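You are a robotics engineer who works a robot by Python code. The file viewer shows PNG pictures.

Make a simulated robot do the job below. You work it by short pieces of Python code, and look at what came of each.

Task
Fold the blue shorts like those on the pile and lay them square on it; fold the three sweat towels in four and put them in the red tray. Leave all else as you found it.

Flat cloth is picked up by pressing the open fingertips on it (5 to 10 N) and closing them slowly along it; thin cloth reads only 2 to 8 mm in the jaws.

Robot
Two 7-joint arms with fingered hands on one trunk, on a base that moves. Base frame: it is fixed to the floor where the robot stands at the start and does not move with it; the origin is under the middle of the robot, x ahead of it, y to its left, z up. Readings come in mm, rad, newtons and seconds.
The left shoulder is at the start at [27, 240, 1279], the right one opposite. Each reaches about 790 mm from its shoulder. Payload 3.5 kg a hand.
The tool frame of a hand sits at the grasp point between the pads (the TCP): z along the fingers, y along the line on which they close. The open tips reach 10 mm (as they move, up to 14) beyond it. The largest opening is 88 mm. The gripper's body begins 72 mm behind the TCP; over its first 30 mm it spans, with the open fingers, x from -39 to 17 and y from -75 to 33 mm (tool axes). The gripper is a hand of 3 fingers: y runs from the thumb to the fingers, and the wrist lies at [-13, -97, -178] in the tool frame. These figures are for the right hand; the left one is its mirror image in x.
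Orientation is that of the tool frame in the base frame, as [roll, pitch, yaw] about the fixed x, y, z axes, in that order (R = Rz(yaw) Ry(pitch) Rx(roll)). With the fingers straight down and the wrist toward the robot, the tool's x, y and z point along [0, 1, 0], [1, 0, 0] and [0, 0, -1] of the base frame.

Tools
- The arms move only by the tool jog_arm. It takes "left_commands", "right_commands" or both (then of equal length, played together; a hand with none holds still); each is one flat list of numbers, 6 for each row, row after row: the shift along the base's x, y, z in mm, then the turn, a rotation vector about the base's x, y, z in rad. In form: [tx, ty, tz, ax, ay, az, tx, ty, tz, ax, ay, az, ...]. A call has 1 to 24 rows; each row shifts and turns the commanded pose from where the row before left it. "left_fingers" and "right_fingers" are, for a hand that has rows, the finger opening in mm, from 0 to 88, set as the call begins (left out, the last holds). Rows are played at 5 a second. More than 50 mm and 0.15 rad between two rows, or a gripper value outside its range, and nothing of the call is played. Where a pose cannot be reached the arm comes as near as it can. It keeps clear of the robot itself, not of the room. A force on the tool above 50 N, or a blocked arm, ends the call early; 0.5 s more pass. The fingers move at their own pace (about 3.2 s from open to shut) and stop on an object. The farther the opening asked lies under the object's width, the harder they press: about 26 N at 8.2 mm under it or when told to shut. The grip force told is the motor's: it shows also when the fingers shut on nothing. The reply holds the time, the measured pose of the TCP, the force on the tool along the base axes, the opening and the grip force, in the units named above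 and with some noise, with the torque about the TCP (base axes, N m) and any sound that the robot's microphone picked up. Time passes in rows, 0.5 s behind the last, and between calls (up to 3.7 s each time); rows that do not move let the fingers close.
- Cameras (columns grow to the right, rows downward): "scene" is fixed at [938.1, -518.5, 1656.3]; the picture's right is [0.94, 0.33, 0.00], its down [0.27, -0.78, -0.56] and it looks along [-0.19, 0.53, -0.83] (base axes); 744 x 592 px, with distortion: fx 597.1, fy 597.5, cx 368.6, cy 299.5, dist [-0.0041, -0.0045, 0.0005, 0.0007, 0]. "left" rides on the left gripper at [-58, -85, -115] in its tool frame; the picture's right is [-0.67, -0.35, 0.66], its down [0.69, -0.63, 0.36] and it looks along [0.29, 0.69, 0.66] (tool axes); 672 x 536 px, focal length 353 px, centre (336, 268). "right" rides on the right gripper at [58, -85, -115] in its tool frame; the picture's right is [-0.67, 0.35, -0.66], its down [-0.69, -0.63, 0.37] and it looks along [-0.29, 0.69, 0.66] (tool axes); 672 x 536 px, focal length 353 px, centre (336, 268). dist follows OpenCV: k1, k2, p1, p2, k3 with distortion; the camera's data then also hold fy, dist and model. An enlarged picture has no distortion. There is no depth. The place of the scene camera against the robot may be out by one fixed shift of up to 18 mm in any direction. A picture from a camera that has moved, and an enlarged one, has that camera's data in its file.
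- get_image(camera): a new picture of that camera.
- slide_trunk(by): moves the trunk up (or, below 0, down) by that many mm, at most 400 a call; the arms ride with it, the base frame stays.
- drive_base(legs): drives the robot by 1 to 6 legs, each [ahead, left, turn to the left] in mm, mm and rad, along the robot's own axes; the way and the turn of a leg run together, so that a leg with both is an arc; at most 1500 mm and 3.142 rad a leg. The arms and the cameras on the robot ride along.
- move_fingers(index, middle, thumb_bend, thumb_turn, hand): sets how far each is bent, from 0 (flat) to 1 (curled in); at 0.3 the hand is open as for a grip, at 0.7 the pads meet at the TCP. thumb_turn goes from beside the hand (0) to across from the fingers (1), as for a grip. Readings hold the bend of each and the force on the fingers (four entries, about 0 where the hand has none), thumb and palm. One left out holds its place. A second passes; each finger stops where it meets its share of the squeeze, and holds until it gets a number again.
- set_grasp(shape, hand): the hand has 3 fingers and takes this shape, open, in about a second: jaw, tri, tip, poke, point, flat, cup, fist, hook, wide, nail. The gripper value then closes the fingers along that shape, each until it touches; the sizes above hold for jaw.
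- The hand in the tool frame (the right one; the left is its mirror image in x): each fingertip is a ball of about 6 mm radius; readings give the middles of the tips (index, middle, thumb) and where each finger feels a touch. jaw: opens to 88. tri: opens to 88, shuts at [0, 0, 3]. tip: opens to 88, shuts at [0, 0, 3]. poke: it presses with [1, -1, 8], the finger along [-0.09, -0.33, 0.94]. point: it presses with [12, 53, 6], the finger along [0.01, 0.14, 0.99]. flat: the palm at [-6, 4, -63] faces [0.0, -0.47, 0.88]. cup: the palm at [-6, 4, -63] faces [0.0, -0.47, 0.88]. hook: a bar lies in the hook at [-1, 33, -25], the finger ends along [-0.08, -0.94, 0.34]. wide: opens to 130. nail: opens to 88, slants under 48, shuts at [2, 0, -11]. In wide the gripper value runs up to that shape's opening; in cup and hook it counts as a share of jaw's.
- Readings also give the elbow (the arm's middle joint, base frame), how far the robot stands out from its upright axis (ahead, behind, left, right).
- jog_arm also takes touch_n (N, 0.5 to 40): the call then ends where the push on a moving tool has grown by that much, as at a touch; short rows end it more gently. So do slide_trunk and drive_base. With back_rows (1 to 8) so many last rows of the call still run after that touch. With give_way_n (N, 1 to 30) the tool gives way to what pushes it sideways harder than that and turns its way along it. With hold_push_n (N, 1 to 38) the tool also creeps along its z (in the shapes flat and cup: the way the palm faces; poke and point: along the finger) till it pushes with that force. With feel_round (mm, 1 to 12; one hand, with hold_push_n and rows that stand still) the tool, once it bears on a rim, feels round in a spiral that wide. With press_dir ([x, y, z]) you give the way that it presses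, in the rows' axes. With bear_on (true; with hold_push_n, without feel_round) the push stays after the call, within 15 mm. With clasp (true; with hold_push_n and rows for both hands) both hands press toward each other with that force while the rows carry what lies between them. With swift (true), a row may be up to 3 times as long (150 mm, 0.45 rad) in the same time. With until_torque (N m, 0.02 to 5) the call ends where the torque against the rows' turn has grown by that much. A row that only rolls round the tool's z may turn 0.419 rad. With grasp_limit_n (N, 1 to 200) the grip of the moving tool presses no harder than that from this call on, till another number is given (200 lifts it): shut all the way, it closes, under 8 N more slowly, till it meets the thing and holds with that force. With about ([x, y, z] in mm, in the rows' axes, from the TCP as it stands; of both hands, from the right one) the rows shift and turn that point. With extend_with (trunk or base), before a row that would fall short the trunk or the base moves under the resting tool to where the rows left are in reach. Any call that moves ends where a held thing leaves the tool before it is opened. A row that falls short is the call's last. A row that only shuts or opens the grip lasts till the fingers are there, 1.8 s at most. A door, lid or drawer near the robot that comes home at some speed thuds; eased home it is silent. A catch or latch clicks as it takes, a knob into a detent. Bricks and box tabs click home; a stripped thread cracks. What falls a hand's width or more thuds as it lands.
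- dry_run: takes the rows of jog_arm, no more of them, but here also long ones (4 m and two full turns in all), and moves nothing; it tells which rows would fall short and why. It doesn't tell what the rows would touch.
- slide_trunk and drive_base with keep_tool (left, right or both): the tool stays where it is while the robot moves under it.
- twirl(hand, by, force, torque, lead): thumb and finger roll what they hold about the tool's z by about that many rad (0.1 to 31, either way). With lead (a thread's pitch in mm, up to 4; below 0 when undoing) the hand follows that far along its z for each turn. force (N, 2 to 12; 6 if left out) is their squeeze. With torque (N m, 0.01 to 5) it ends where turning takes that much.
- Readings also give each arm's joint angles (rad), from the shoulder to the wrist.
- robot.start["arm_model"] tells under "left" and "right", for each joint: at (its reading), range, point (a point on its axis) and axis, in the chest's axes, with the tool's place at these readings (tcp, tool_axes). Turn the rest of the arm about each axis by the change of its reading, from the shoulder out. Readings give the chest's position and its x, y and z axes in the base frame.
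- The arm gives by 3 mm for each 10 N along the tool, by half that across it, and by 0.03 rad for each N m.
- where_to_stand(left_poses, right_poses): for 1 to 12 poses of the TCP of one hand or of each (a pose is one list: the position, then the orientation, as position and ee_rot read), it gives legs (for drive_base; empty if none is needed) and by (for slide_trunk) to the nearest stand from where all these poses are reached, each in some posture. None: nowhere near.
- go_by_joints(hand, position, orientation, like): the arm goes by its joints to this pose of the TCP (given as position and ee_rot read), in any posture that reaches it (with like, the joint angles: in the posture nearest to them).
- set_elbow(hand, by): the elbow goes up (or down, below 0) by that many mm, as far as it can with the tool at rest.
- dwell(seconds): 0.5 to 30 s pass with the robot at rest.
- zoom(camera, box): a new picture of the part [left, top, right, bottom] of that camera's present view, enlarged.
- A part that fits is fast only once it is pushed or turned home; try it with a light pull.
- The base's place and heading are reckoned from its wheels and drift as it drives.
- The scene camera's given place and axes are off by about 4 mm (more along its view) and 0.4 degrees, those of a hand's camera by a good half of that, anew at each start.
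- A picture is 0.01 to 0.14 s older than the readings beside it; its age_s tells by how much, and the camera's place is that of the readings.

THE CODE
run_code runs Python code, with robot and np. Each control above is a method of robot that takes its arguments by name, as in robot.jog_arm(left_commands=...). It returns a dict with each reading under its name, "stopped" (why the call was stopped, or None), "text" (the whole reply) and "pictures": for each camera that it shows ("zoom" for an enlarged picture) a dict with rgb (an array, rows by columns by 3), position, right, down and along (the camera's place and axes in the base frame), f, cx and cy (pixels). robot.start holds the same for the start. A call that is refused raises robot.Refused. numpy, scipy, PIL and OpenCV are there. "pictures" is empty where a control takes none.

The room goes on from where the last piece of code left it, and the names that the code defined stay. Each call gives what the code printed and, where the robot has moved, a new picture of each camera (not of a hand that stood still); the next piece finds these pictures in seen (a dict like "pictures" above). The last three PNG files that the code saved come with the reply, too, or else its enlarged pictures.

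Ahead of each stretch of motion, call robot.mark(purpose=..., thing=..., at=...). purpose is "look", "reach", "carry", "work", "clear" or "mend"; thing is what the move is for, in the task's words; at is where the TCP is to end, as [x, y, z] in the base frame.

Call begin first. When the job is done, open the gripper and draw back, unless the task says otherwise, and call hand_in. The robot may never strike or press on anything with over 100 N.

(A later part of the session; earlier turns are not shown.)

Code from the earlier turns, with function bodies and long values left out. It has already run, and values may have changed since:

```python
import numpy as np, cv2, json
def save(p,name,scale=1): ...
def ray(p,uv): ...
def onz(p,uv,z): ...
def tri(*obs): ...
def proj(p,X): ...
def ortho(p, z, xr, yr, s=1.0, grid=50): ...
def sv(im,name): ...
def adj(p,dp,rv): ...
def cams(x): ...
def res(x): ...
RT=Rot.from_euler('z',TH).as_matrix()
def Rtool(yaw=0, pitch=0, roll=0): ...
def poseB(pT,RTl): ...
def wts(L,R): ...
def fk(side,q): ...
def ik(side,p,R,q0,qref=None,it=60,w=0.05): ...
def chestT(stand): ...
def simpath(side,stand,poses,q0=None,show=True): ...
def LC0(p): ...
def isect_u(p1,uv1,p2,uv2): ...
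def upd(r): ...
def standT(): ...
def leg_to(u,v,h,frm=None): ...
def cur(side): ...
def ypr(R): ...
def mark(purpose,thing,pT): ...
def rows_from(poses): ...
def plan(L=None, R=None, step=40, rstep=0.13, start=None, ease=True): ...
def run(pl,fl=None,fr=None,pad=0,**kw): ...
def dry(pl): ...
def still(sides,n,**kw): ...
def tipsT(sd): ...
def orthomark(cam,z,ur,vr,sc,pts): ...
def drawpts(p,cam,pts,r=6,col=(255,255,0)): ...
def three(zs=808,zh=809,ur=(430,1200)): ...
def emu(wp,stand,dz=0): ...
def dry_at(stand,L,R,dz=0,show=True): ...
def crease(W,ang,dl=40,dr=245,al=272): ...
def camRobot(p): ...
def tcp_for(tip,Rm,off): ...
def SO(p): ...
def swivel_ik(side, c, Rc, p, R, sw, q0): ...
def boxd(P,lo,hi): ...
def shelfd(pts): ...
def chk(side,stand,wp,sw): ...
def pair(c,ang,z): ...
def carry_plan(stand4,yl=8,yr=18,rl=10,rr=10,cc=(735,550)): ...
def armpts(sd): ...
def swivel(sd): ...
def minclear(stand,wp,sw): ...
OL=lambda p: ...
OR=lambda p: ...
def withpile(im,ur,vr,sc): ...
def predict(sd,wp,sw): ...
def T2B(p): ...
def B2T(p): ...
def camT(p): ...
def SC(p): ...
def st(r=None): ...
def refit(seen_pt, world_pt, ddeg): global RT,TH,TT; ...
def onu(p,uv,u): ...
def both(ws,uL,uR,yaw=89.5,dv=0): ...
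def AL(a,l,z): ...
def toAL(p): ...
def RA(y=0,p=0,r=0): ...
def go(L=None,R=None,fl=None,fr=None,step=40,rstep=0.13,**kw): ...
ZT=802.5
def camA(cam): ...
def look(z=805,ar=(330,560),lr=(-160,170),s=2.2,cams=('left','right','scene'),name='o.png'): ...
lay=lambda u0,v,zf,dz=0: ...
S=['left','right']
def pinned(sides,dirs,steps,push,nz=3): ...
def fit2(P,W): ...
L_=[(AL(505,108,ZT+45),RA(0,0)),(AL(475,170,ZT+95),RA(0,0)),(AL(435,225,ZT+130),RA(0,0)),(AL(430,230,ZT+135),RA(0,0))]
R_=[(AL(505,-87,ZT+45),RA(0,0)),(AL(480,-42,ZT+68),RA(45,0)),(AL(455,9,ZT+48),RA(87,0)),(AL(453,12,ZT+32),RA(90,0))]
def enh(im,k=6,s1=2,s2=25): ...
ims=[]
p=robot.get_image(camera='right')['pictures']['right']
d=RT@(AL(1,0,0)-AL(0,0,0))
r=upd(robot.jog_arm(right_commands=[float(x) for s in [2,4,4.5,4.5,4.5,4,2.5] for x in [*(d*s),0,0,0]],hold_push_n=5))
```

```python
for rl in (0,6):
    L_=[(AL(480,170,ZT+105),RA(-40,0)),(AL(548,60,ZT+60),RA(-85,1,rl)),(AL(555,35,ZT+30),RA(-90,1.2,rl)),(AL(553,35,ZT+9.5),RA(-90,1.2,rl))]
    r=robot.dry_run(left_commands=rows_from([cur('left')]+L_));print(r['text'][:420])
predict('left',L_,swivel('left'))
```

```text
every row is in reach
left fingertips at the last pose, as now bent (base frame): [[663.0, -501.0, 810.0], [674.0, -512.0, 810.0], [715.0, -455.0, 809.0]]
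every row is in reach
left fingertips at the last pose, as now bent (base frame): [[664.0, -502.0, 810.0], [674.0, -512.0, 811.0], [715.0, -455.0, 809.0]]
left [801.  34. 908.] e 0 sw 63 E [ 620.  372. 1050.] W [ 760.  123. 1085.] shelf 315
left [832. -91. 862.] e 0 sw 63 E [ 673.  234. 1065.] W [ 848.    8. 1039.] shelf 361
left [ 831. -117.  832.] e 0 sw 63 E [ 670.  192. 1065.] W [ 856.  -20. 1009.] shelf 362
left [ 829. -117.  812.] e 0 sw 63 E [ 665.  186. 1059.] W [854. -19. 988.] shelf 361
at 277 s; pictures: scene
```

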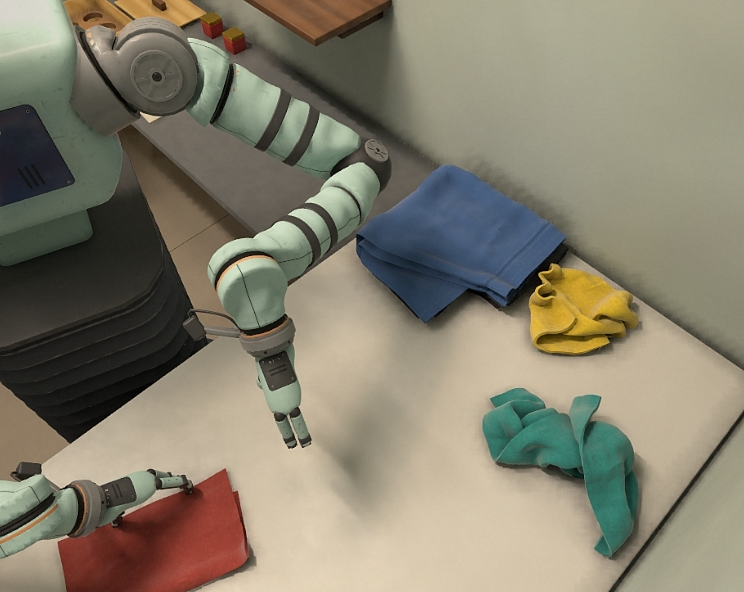

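```python
L_=[(AL(480,170,ZT+105),RA(-40,0)),(AL(548,62,ZT+58),RA(-85,1)),(AL(556,37,ZT+28),RA(-90,1.2)),(AL(552,35,ZT+9.5),RA(-90,1.2))]
mark('mend','red sweat towel',L_[-1][0])
r=go(L_,None,fl=88,step=32)
print([toAL(t).round(1) for t in tipsT('left')])
mark('mend','red sweat towel',AL(434,20,ZT+8))
r=upd(robot.jog_arm(right_commands=[float(x) for s in [2,4,4.5,4.5,4,3,2] for x in [*(d*s),0,0,0]],hold_push_n=5));st(r)
look(ar=(370,600))
```

```text
stopped: None t 281.6
stand [291.7  20.  -17.9] chest z 1214.3
left [ 827.9 -116.5  812.1] [-1.081e+02  1.500e+00 -1.000e-01] F [0.6 0.3 0.1] gap 87.0 grip 0.1 elb [ 659.  160. 1057.] q [ 1.01  0.25 -0.71  0.72  1.83 -1.35 -0.91]
right [688.9 -87.1 810.2] [77.3  1.5 -0.2] F [0.7 0.7 3.9] gap 77.7 grip 0.0 elb [ 446. -359. 1017.] q [ 0.81  0.43 -1.    1.48  1.61 -1.19 -0.44]
[array([546.9, -10.8, 810.3]), array([562.4, -16.4, 810.5]), array([552. ,  85.4, 810.2])]
stopped: None t 283.9
stand [291.7  20.  -17.9] chest z 1214.3
left [ 827.7 -116.6  812.2] [-1.081e+02  1.500e+00 -1.000e-01] F [ 1.3 -0.1 -0.3] gap 87.0 grip 0.0 elb [ 659.  160. 1057.] q [ 1.01  0.25 -0.71  0.72  1.83 -1.35 -0.91]
right [711.4 -94.4 810.3] [77.3  1.2 -0.2] F [-0.3  1.2  4.4] gap 78.6 grip 0.1 elb [ 460. -350. 1023.] q [ 0.85  0.4  -0.98  1.37  1.66 -1.2  -0.52]
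at 285 s; pictures: scene, right, left, o.png
```

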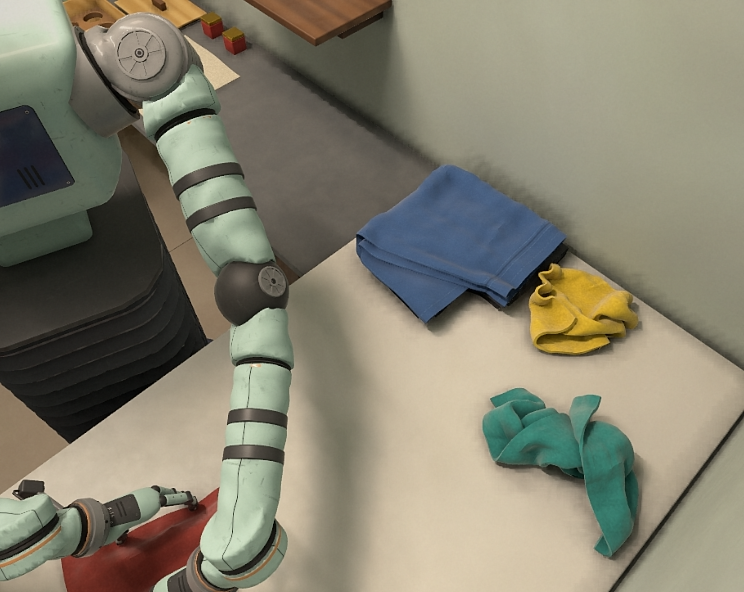

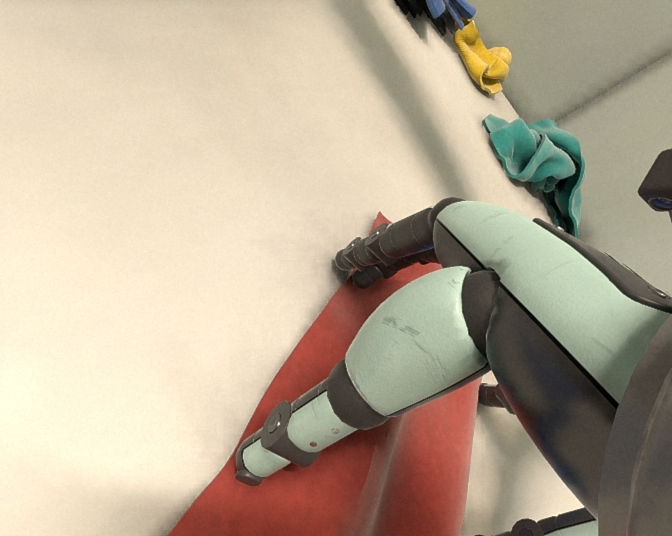

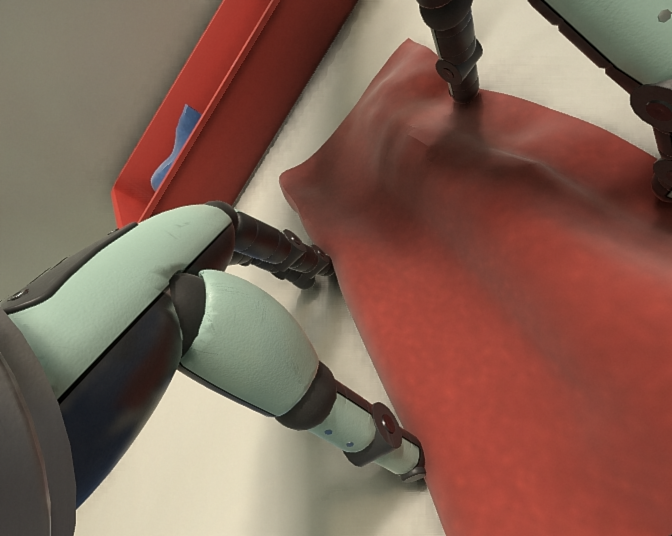

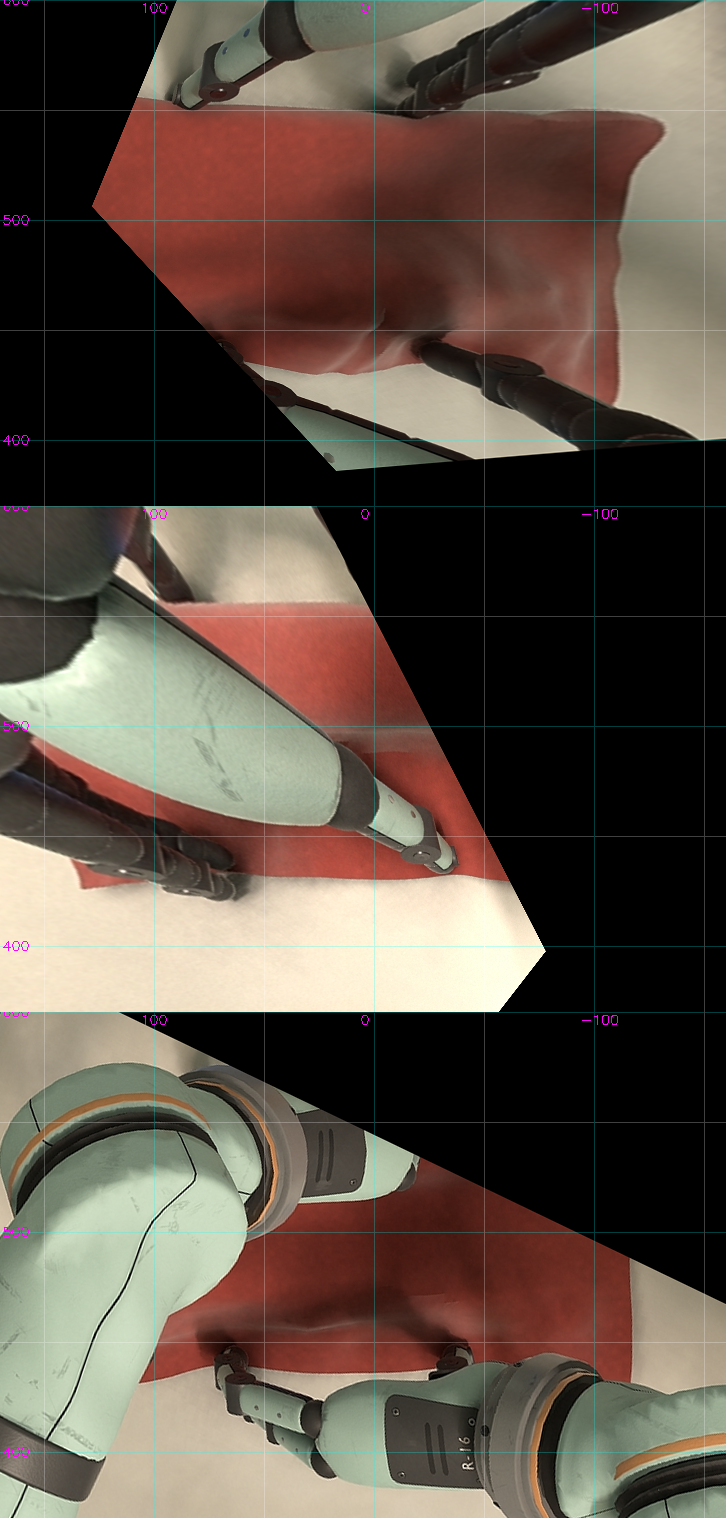

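```python
Lp=cur('left')
L_=[Lp,Lp,(AL(558,38,ZT+32),RA(-90,1)),(AL(556,85,ZT+70),RA(-80,0))]
R_=[(AL(437,20,ZT+14),RA(95,1.2)),(AL(462,19,ZT+14),RA(94,1.2)),(AL(468,19,ZT+14),RA(93,1.2)),(AL(497,17,ZT+14),RA(92,1.2))]
mark('mend','red sweat towel',R_[-1][0])
r=go(L_,R_,step=11)
L_=[(AL(500,170,ZT+110),RA(-42,0)),(AL(450,230,ZT+135),RA(0,0))]
R_=[(AL(497,16,ZT+26),RA(91,0.5)),(AL(494,14,ZT+30),RA(90,0))]
mark('reach','red sweat towel',R_[-1][0])
r=go(L_,R_,fl=54,fr=60,step=35)
look(ar=(380,610))
```

```text
stopped: None t 288.2
stand [291.7  20.  -17.9] chest z 1214.3
left [847.  -69.7 872.5] [-97.9   0.    0.1] F [ 0.2 -0.1 -1. ] gap 87.0 grip 0.1 elb [ 672.  234. 1063.] q [ 0.95  0.49 -0.71  1.13  1.79 -1.38 -0.52]
right [ 769.8 -117.2  814.1] [74.3  1.   0.1] F [-0.3  0.6  0.6] gap 83.2 grip 0.0 elb [ 490. -325. 1042.] q [ 0.95  0.31 -0.91  1.07  1.76 -1.23 -0.66]
stopped: None t 291.6
stand [291.7  20.  -17.9] chest z 1214.3
left [790.7 100.  937.3] [-17.8  -0.1  -0. ] F [ 0.3 -0.3 -0.8] gap 55.1 grip 0.1 elb [ 607.  410. 1072.] q [ 0.55  0.99 -0.6   2.19  1.1  -1.71  1.52]
right [ 766.3 -117.6  832.9] [72.2  0.2  0.1] F [-0.2  0.8  1.6] gap 62.9 grip 0.1 elb [ 488. -338. 1048.] q [ 0.96  0.36 -0.92  1.17  1.74 -1.24 -0.54]
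at 292 s; pictures: scene, right, left, o.png
```

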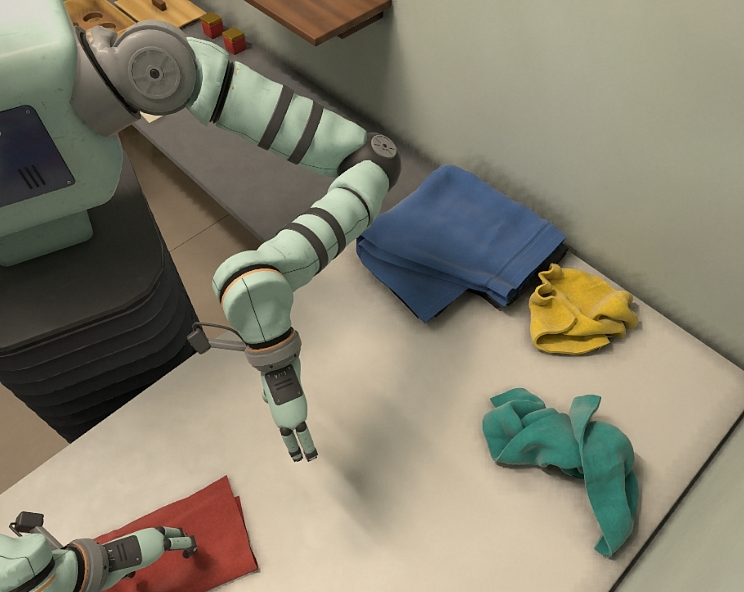

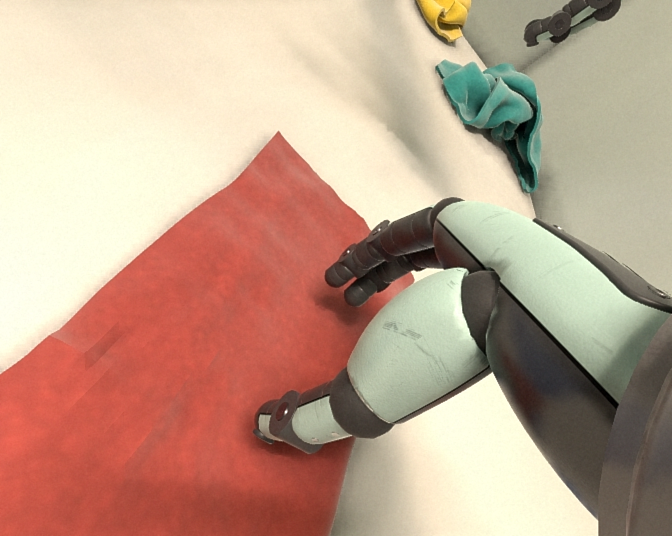

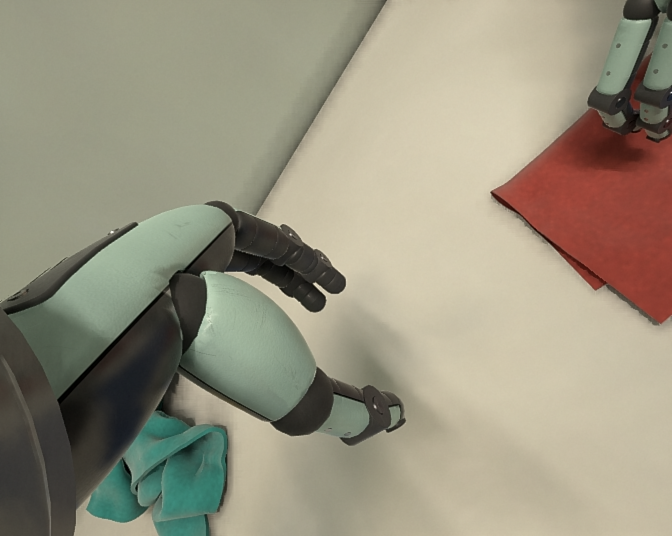

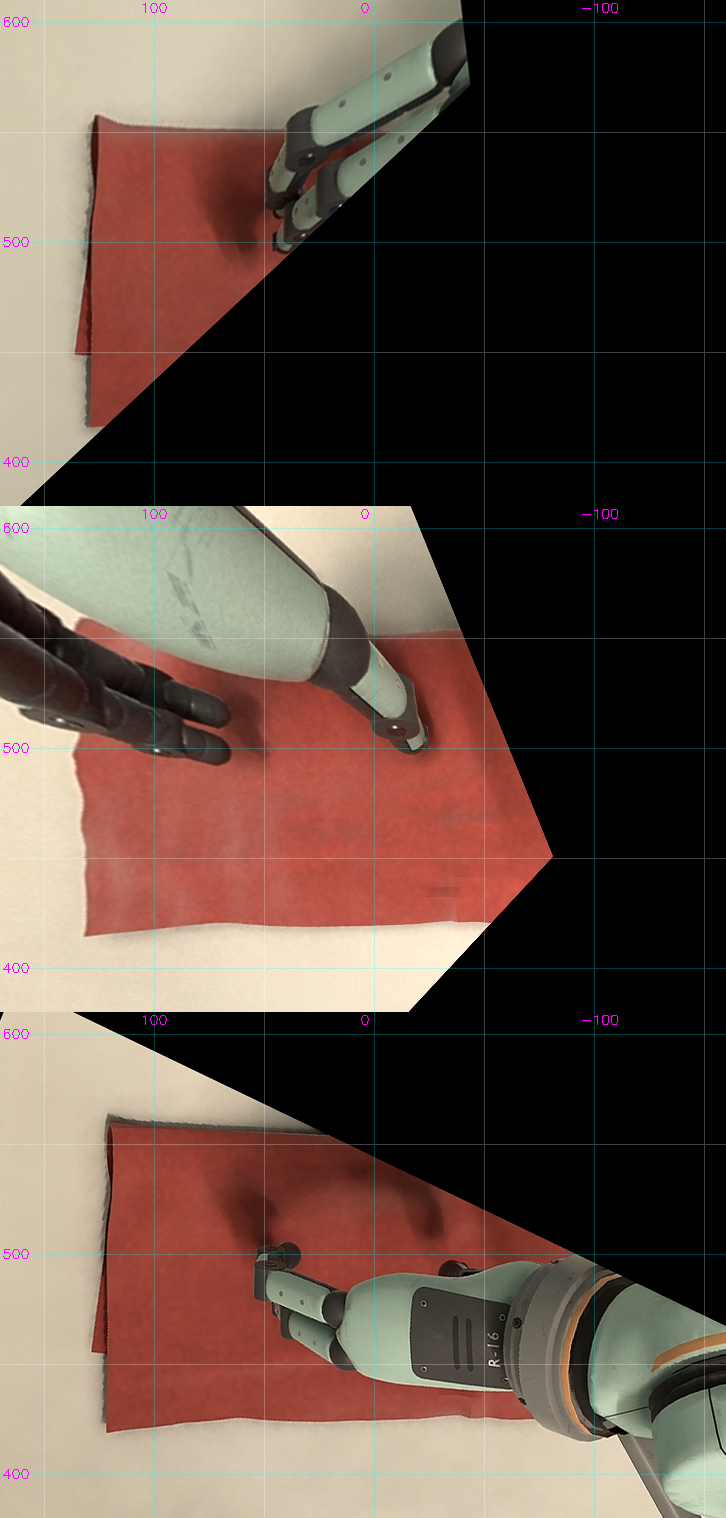

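```python
L_=[(AL(445,185,ZT+105),RA(0,0)),(AL(440,125,ZT+60),RA(0,0)),(AL(437,106,ZT+30),RA(0,0))]
R_=[(AL(475,-25,ZT+50),RA(55,0)),(AL(448,-74,ZT+46),RA(14,0)),(AL(438,-88,ZT+30),RA(0,0))]
mark('mend','red sweat towel',R_[-1][0])
r=go(L_,R_,fl=27,fr=24,step=35)
print([toAL(t).round(1) for t in tipsT('left')],[toAL(t).round(1) for t in tipsT('right')])
look(ar=(370,600))
```

```text
stopped: None t 295.6
stand [291.7  20.  -17.9] chest z 1213.6
left [740.  -12.9 832.6] [-17.8  -0.1  -0. ] F [ 0.4 -0.9 -0.7] gap 27.3 grip 0.1 elb [596. 311. 990.] q [ 0.56  0.58 -0.9   1.96  0.69 -1.74  1.66]
right [ 680.6 -198.9  832.6] [-17.8  -0.1  -0. ] F [0.1 0.9 0.1] gap 25.5 grip 0.0 elb [ 364. -360.  964.] q [ 0.49  0.45 -0.81  1.93  0.63 -1.79  1.56]
[array([455.8, 101.6, 829.6]), array([456.1, 115.5, 828.4]), array([417.2, 106.5, 831.1])] [array([455.9, -83.6, 829.7]), array([455.6, -98.4, 829.9]), array([419.5, -89.5, 831. ])]
at 296 s; pictures: scene, right, left, o.png
```

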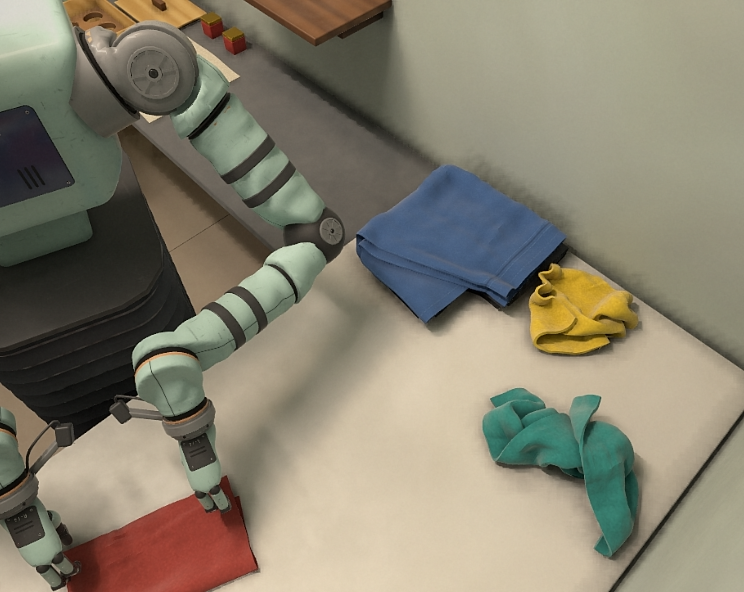

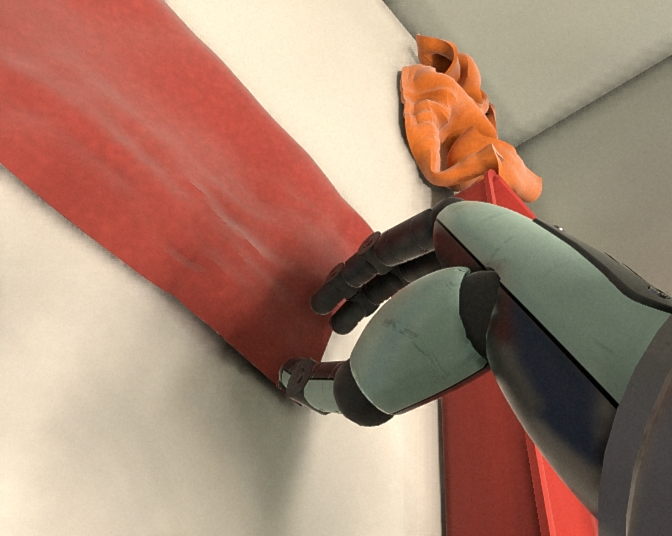

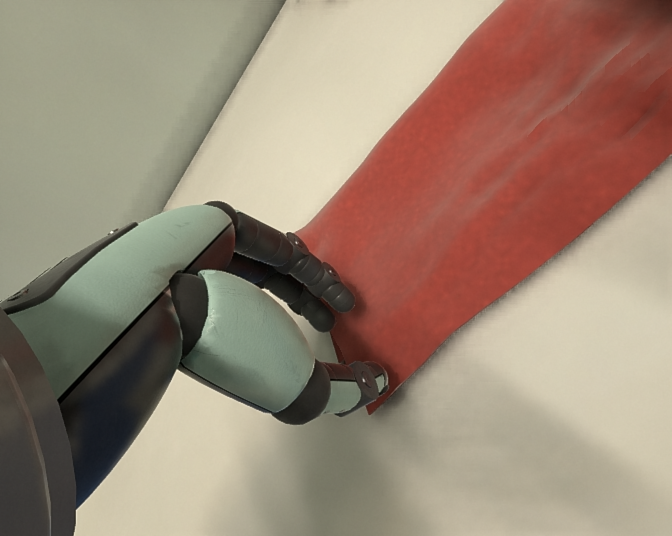

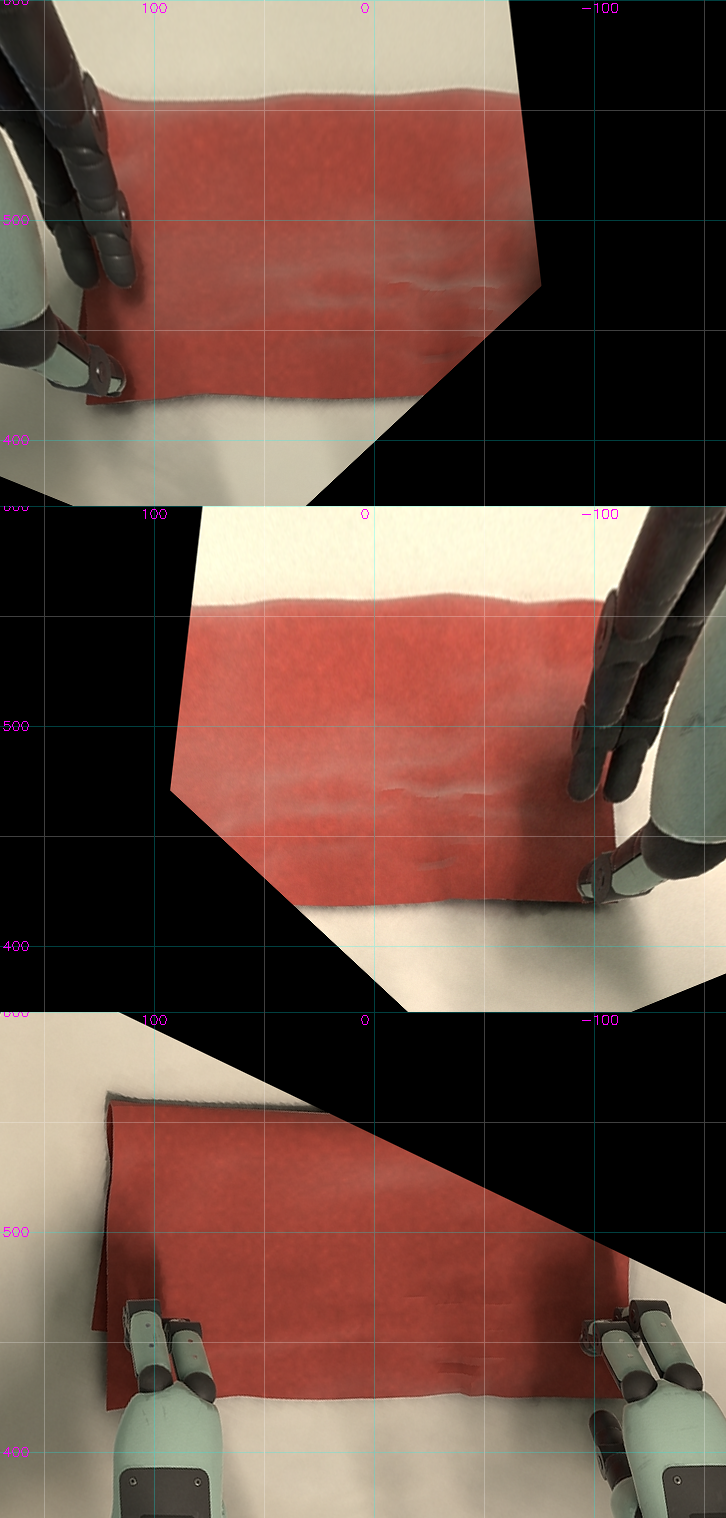

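```python
mark('mend','red sweat towel',AL(439,-87,ZT+9))
r=go([(AL(439,105,ZT+12.5),RA(0,2))],[(AL(439,-87,ZT+12.5),RA(0,2))],fl=24,fr=21,step=8)
r=still(S,4,hold_push_n=8);st(r)
print([toAL(t).round(1) for t in tipsT('left')],[toAL(t).round(1) for t in tipsT('right')])
if not r['stopped']:
    r=still(S,6,hold_push_n=8,left_fingers=0,right_fingers=0);st(r)
print([toAL(t).round(1) for t in tipsT('left')],[toAL(t).round(1) for t in tipsT('right')])
look(ar=(370,600))
```

```text
stopped: None t 296.8
stand [291.7  20.  -17.9] chest z 1213.6
left [741.5 -14.8 814.8] [-17.8   1.8   0.1] F [ 0.8 -0.3  0.4] gap 23.2 grip 0.1 elb [591. 310. 986.] q [ 0.54  0.58 -0.94  1.92  0.59 -1.65  1.66]
right [ 682.9 -197.7  815. ] [-17.9   2.   -0.2] F [-0.1  1.3  1. ] gap 20.3 grip 0.1 elb [ 359. -359.  962.] q [ 0.48  0.45 -0.85  1.88  0.52 -1.69  1.57]
stopped: None t 298.1
stand [291.7  20.  -17.9] chest z 1213.8
left [741.7 -14.8 811.2] [-17.8   1.8   0. ] F [ 0.9 -1.   8.2] gap 25.5 grip 0.0 elb [590. 310. 985.] q [ 0.54  0.57 -0.94  1.9   0.58 -1.63  1.65]
right [ 683.1 -197.5  811.7] [-17.8   2.2  -0.2] F [-0.5  1.3  7. ] gap 20.0 grip 0.0 elb [ 359. -359.  962.] q [ 0.48  0.45 -0.86  1.87  0.51 -1.67  1.56]
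[array([456. , 100.4, 809.1]), array([456.4, 114.6, 809.1]), array([420.7, 105.1, 809.1])] [array([455.1, -82.4, 809.1]), array([455.4, -95.8, 809.8]), array([422.5, -87.7, 807.9])]
stopped: None t 300.9
stand [291.7  20.  -17.9] chest z 1213.7
left [741.5 -15.2 811.6] [-17.8   1.9   0. ] F [ 0.4 -1.1  7.8] gap 0.0 grip 26.2 elb [590. 310. 985.] q [ 0.54  0.57 -0.94  1.9   0.58 -1.63  1.65]
right [ 682.9 -197.3  812.6] [-17.8   2.1  -0.1] F [-0.9  1.4  7.9] gap 0.0 grip 25.9 elb [ 359. -359.  962.] q [ 0.48  0.45 -0.86  1.87  0.52 -1.68  1.56]
[array([441.6,  98.5, 808.9]), array([437.1, 113.6, 809.9]), array([432.7, 103.7, 809.2])] [array([439.4, -81.4, 809.7]), array([441.8, -94.8, 808.3]), array([429.9, -86.2, 809.4])]
at 301 s; pictures: scene, right, left, o.png
```

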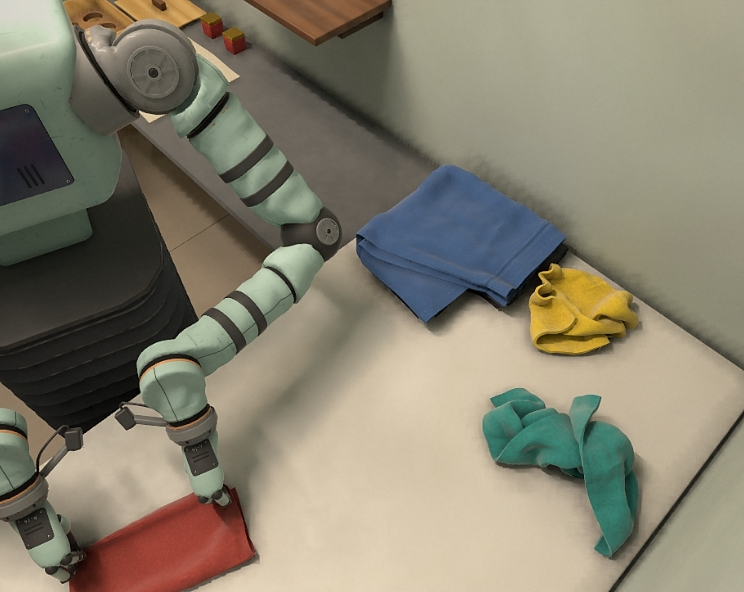

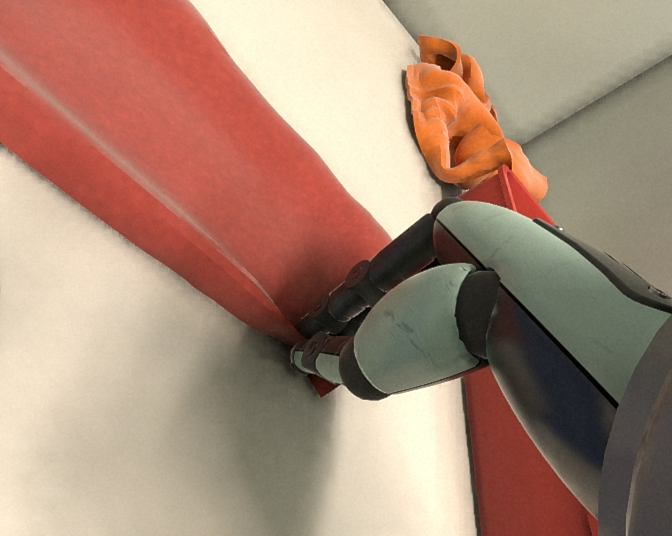

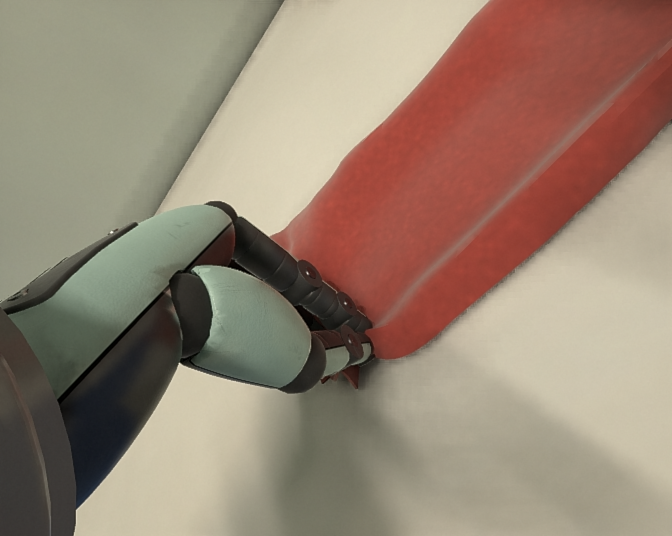

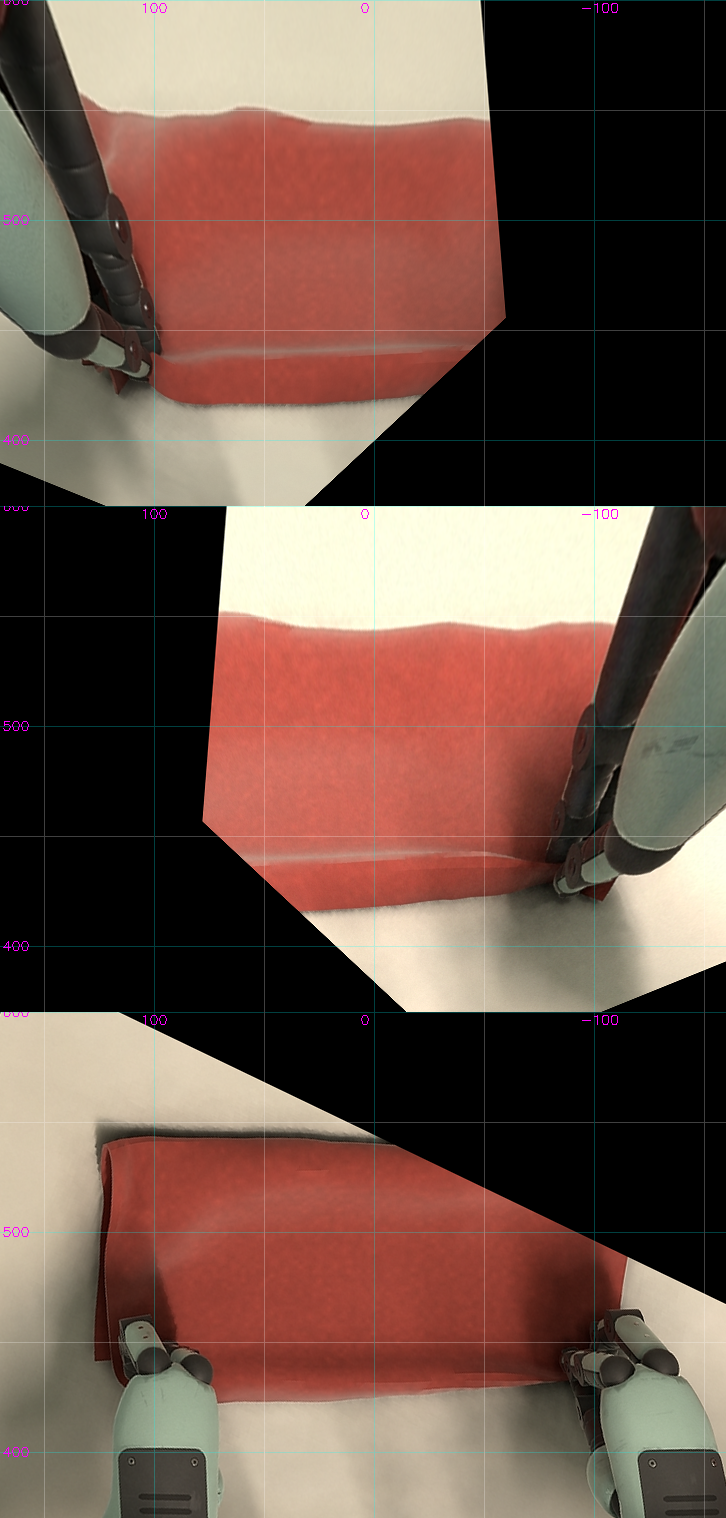

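```python
def two(ws,lL,lR): return [(AL(a,lL,ZT+h),RA(0,p)) for a,h,p in ws],[(AL(a,lR,ZT+h),RA(0,p)) for a,h,p in ws]
mark('mend','red sweat towel',AL(480,-87,ZT+72))
r=go(*two([(443,28,2),(460,55,2),(482,74,2)],105,-87),step=14)
look(ar=(370,600))
```

```text
stopped: None t 302.9
stand [291.7  20.  -17.9] chest z 1213.6
left [783.2 -27.5 873.1] [-17.8   1.8   0.1] F [ 0.8 -1.2 -0.8] gap 0.0 grip 26.4 elb [ 621.  293. 1008.] q [ 0.67  0.57 -0.83  1.9   0.78 -1.76  1.61]
right [ 724.  -210.9  873.3] [-18.3   1.9  -0.1] F [-0.4  1.6  0.3] gap 0.0 grip 26.0 elb [ 398. -357.  979.] q [ 0.6   0.42 -0.73  1.87  0.7  -1.83  1.53]
at 303 s; pictures: scene, right, left, o.png
```

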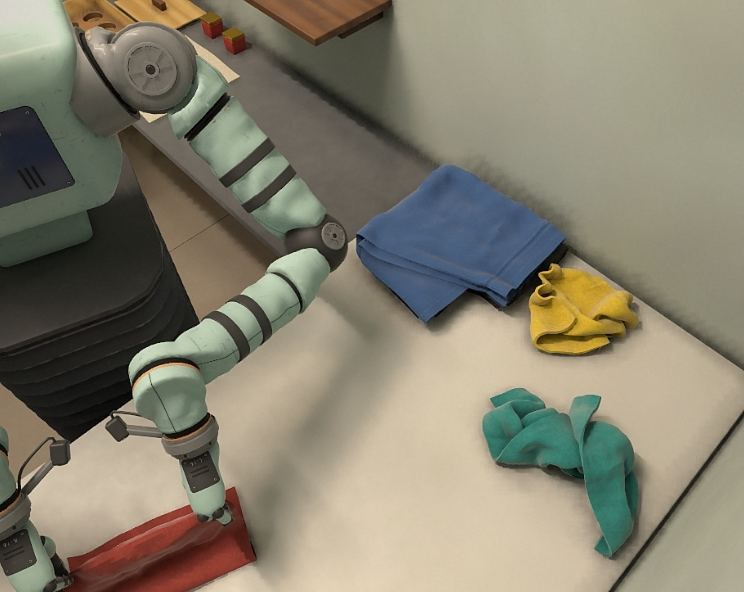

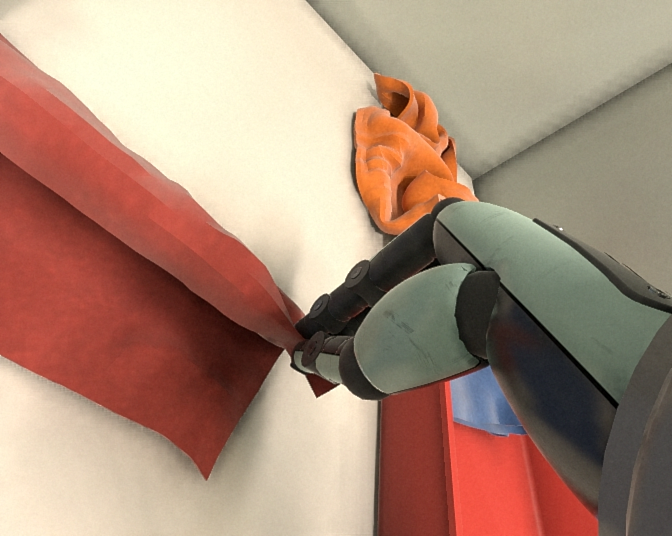

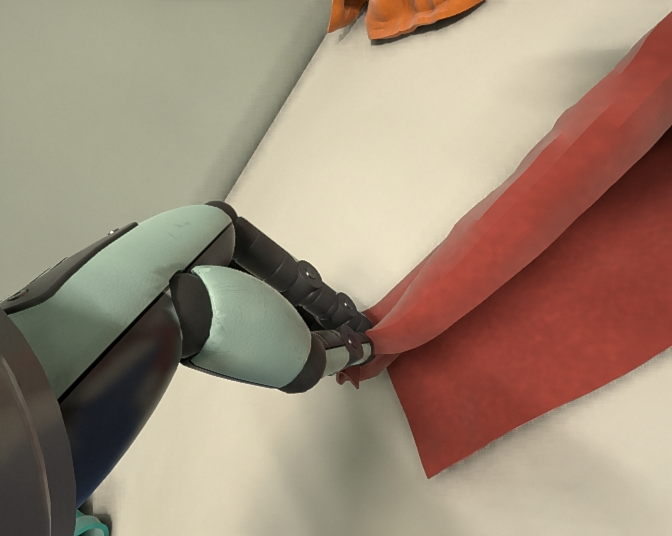

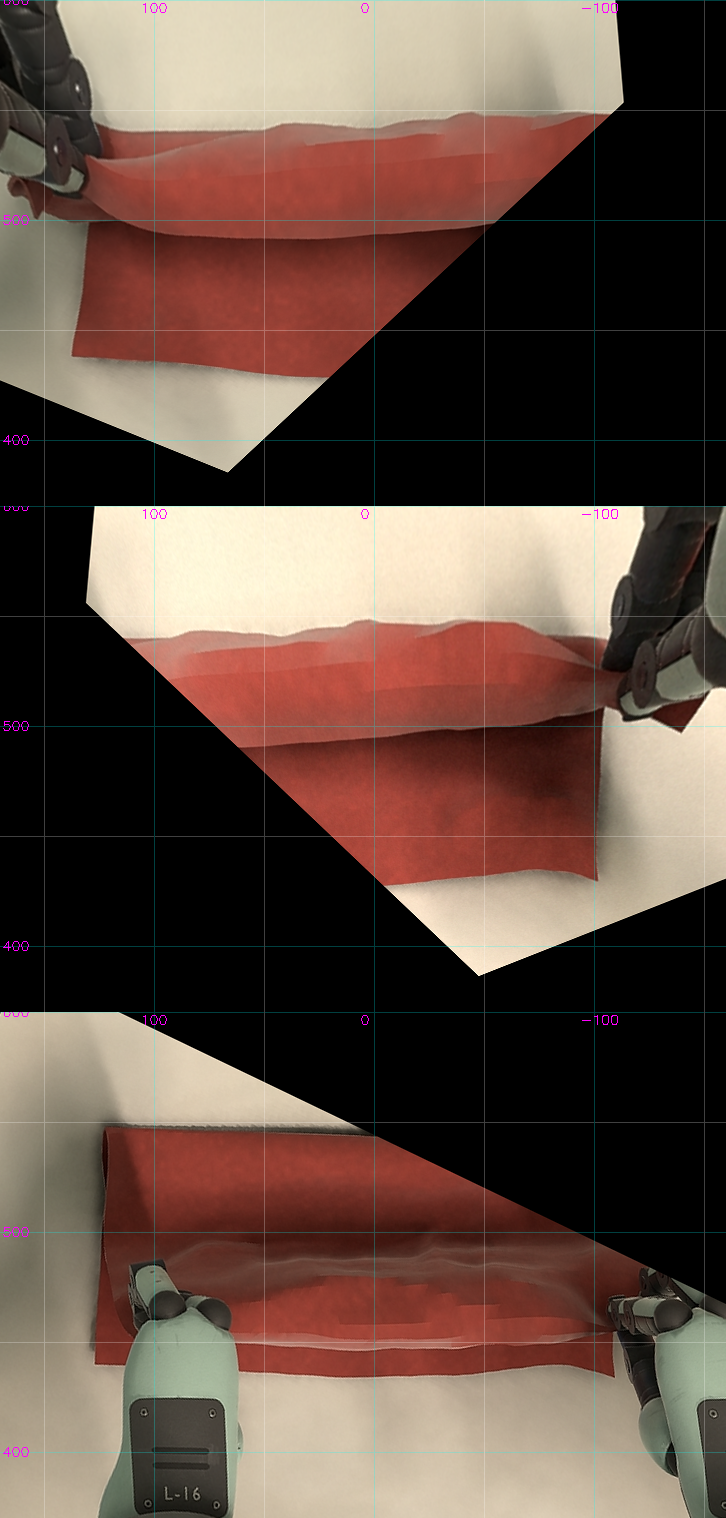

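```python
mark('mend','red sweat towel',AL(585,-87,ZT+80))
r=go(*two([(520,100,2),(556,104,2),(585,86,2)],105,-87),step=16)
look(ar=(400,630))
```

```text
stopped: None t 305.0
stand [291.7  20.  -17.9] chest z 1213.6
left [880.8 -60.  887.6] [-17.9   2.2   0.2] F [-0.2 -1.7 -1.1] gap 0.0 grip 26.3 elb [ 658.  243. 1042.] q [ 0.87  0.49 -0.79  1.49  0.8  -1.52  1.38]
right [ 821.8 -242.9  888.6] [-17.8   2.    0.3] F [-0.4  1.7  1.2] gap 0.0 grip 26.0 elb [ 461. -347. 1022.] q [ 0.83  0.37 -0.67  1.47  0.73 -1.58  1.31]
at 305 s; pictures: scene, right, left, o.png
```

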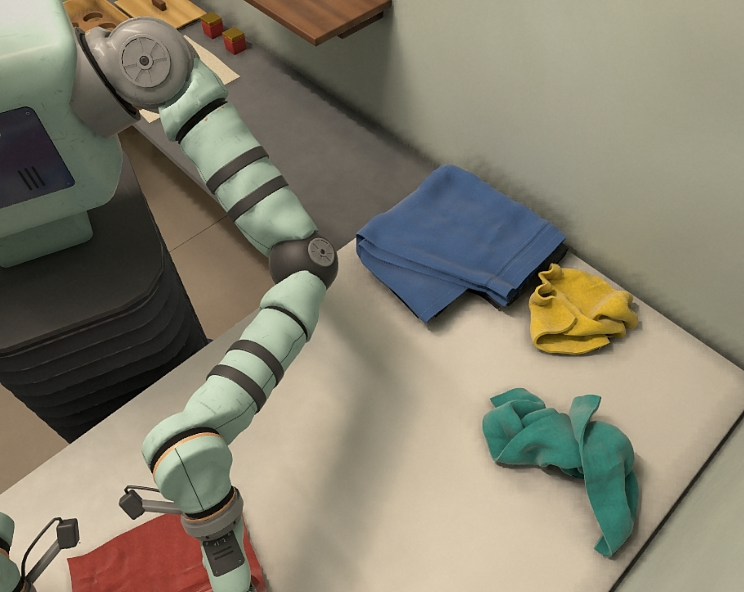

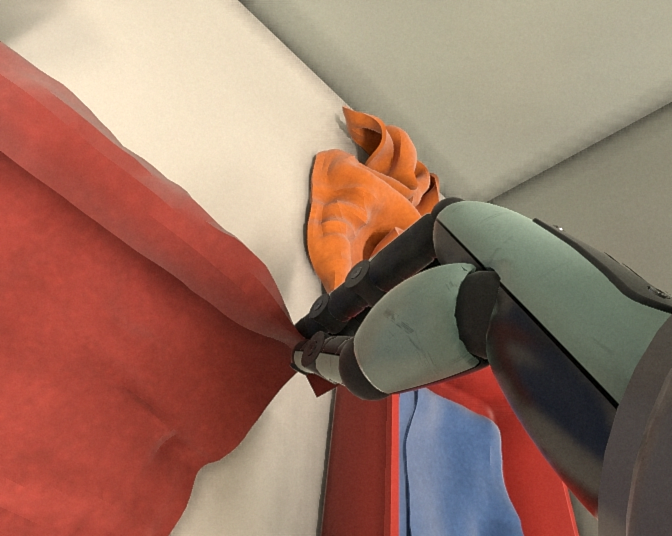

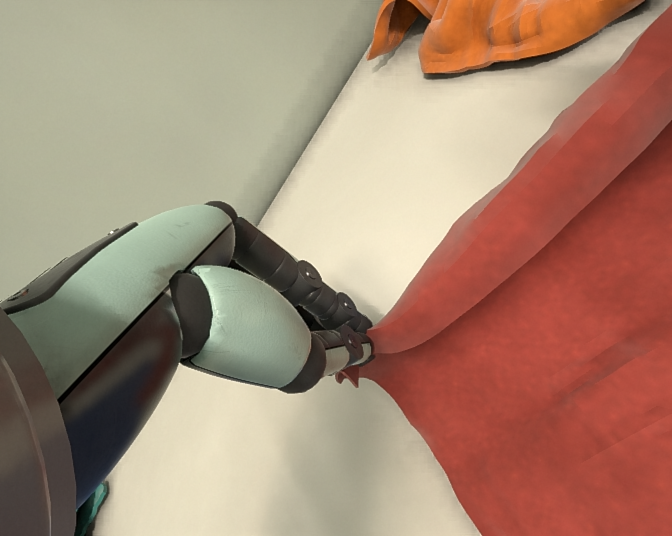

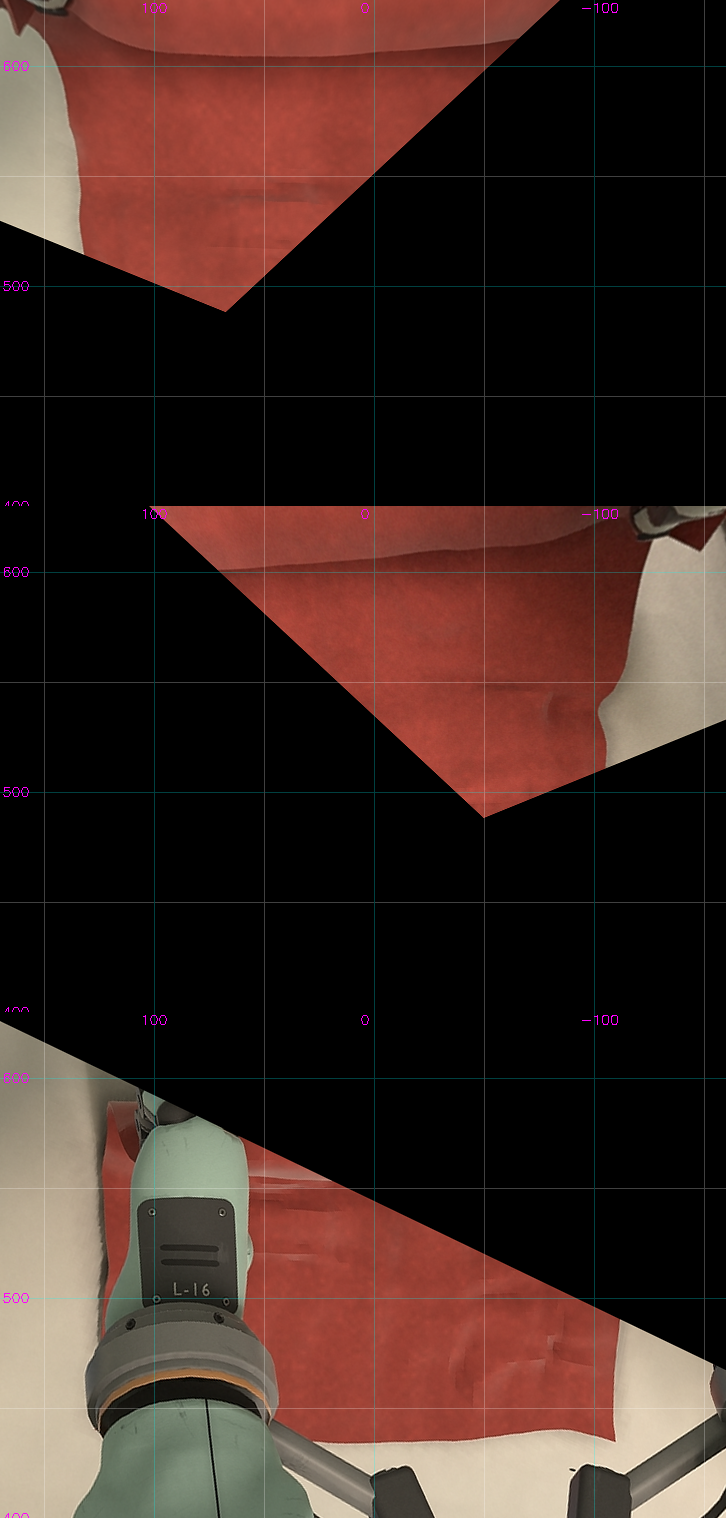

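```python
ws=[(560,88,2),(525,76,2),(492,52,2),(473,29,2),(466,15,2)]
L_=[(AL(a+d_,111,ZT+h),RA(0,p)) for (a,h,p),d_ in zip(ws,[1,2,3,3,3])]
R_=[(AL(a+d_,-81,ZT+h),RA(0,p)) for (a,h,p),d_ in zip(ws,[0,-1,-1,-1,-1])]
mark('work','red sweat towel',R_[-1][0])
r=go(L_,R_,step=16)
look(ar=(380,600))
```

```text
stopped: None t 307.5
stand [291.7  20.  -17.9] chest z 1213.8
left [772.1 -18.5 817.3] [-17.8   2.1  -0.2] F [-0.3 -1.9  0.5] gap 0.0 grip 26.1 elb [599. 303. 990.] q [ 0.57  0.56 -0.89  1.83  0.6  -1.58  1.57]
right [ 709.1 -199.5  817.5] [-17.8   2.   -0.1] F [-0.3  0.6  1.2] gap 0.0 grip 26.1 elb [ 377. -351.  966.] q [ 0.52  0.42 -0.82  1.8   0.54 -1.66  1.52]
at 308 s; pictures: scene, right, left, o.png
```

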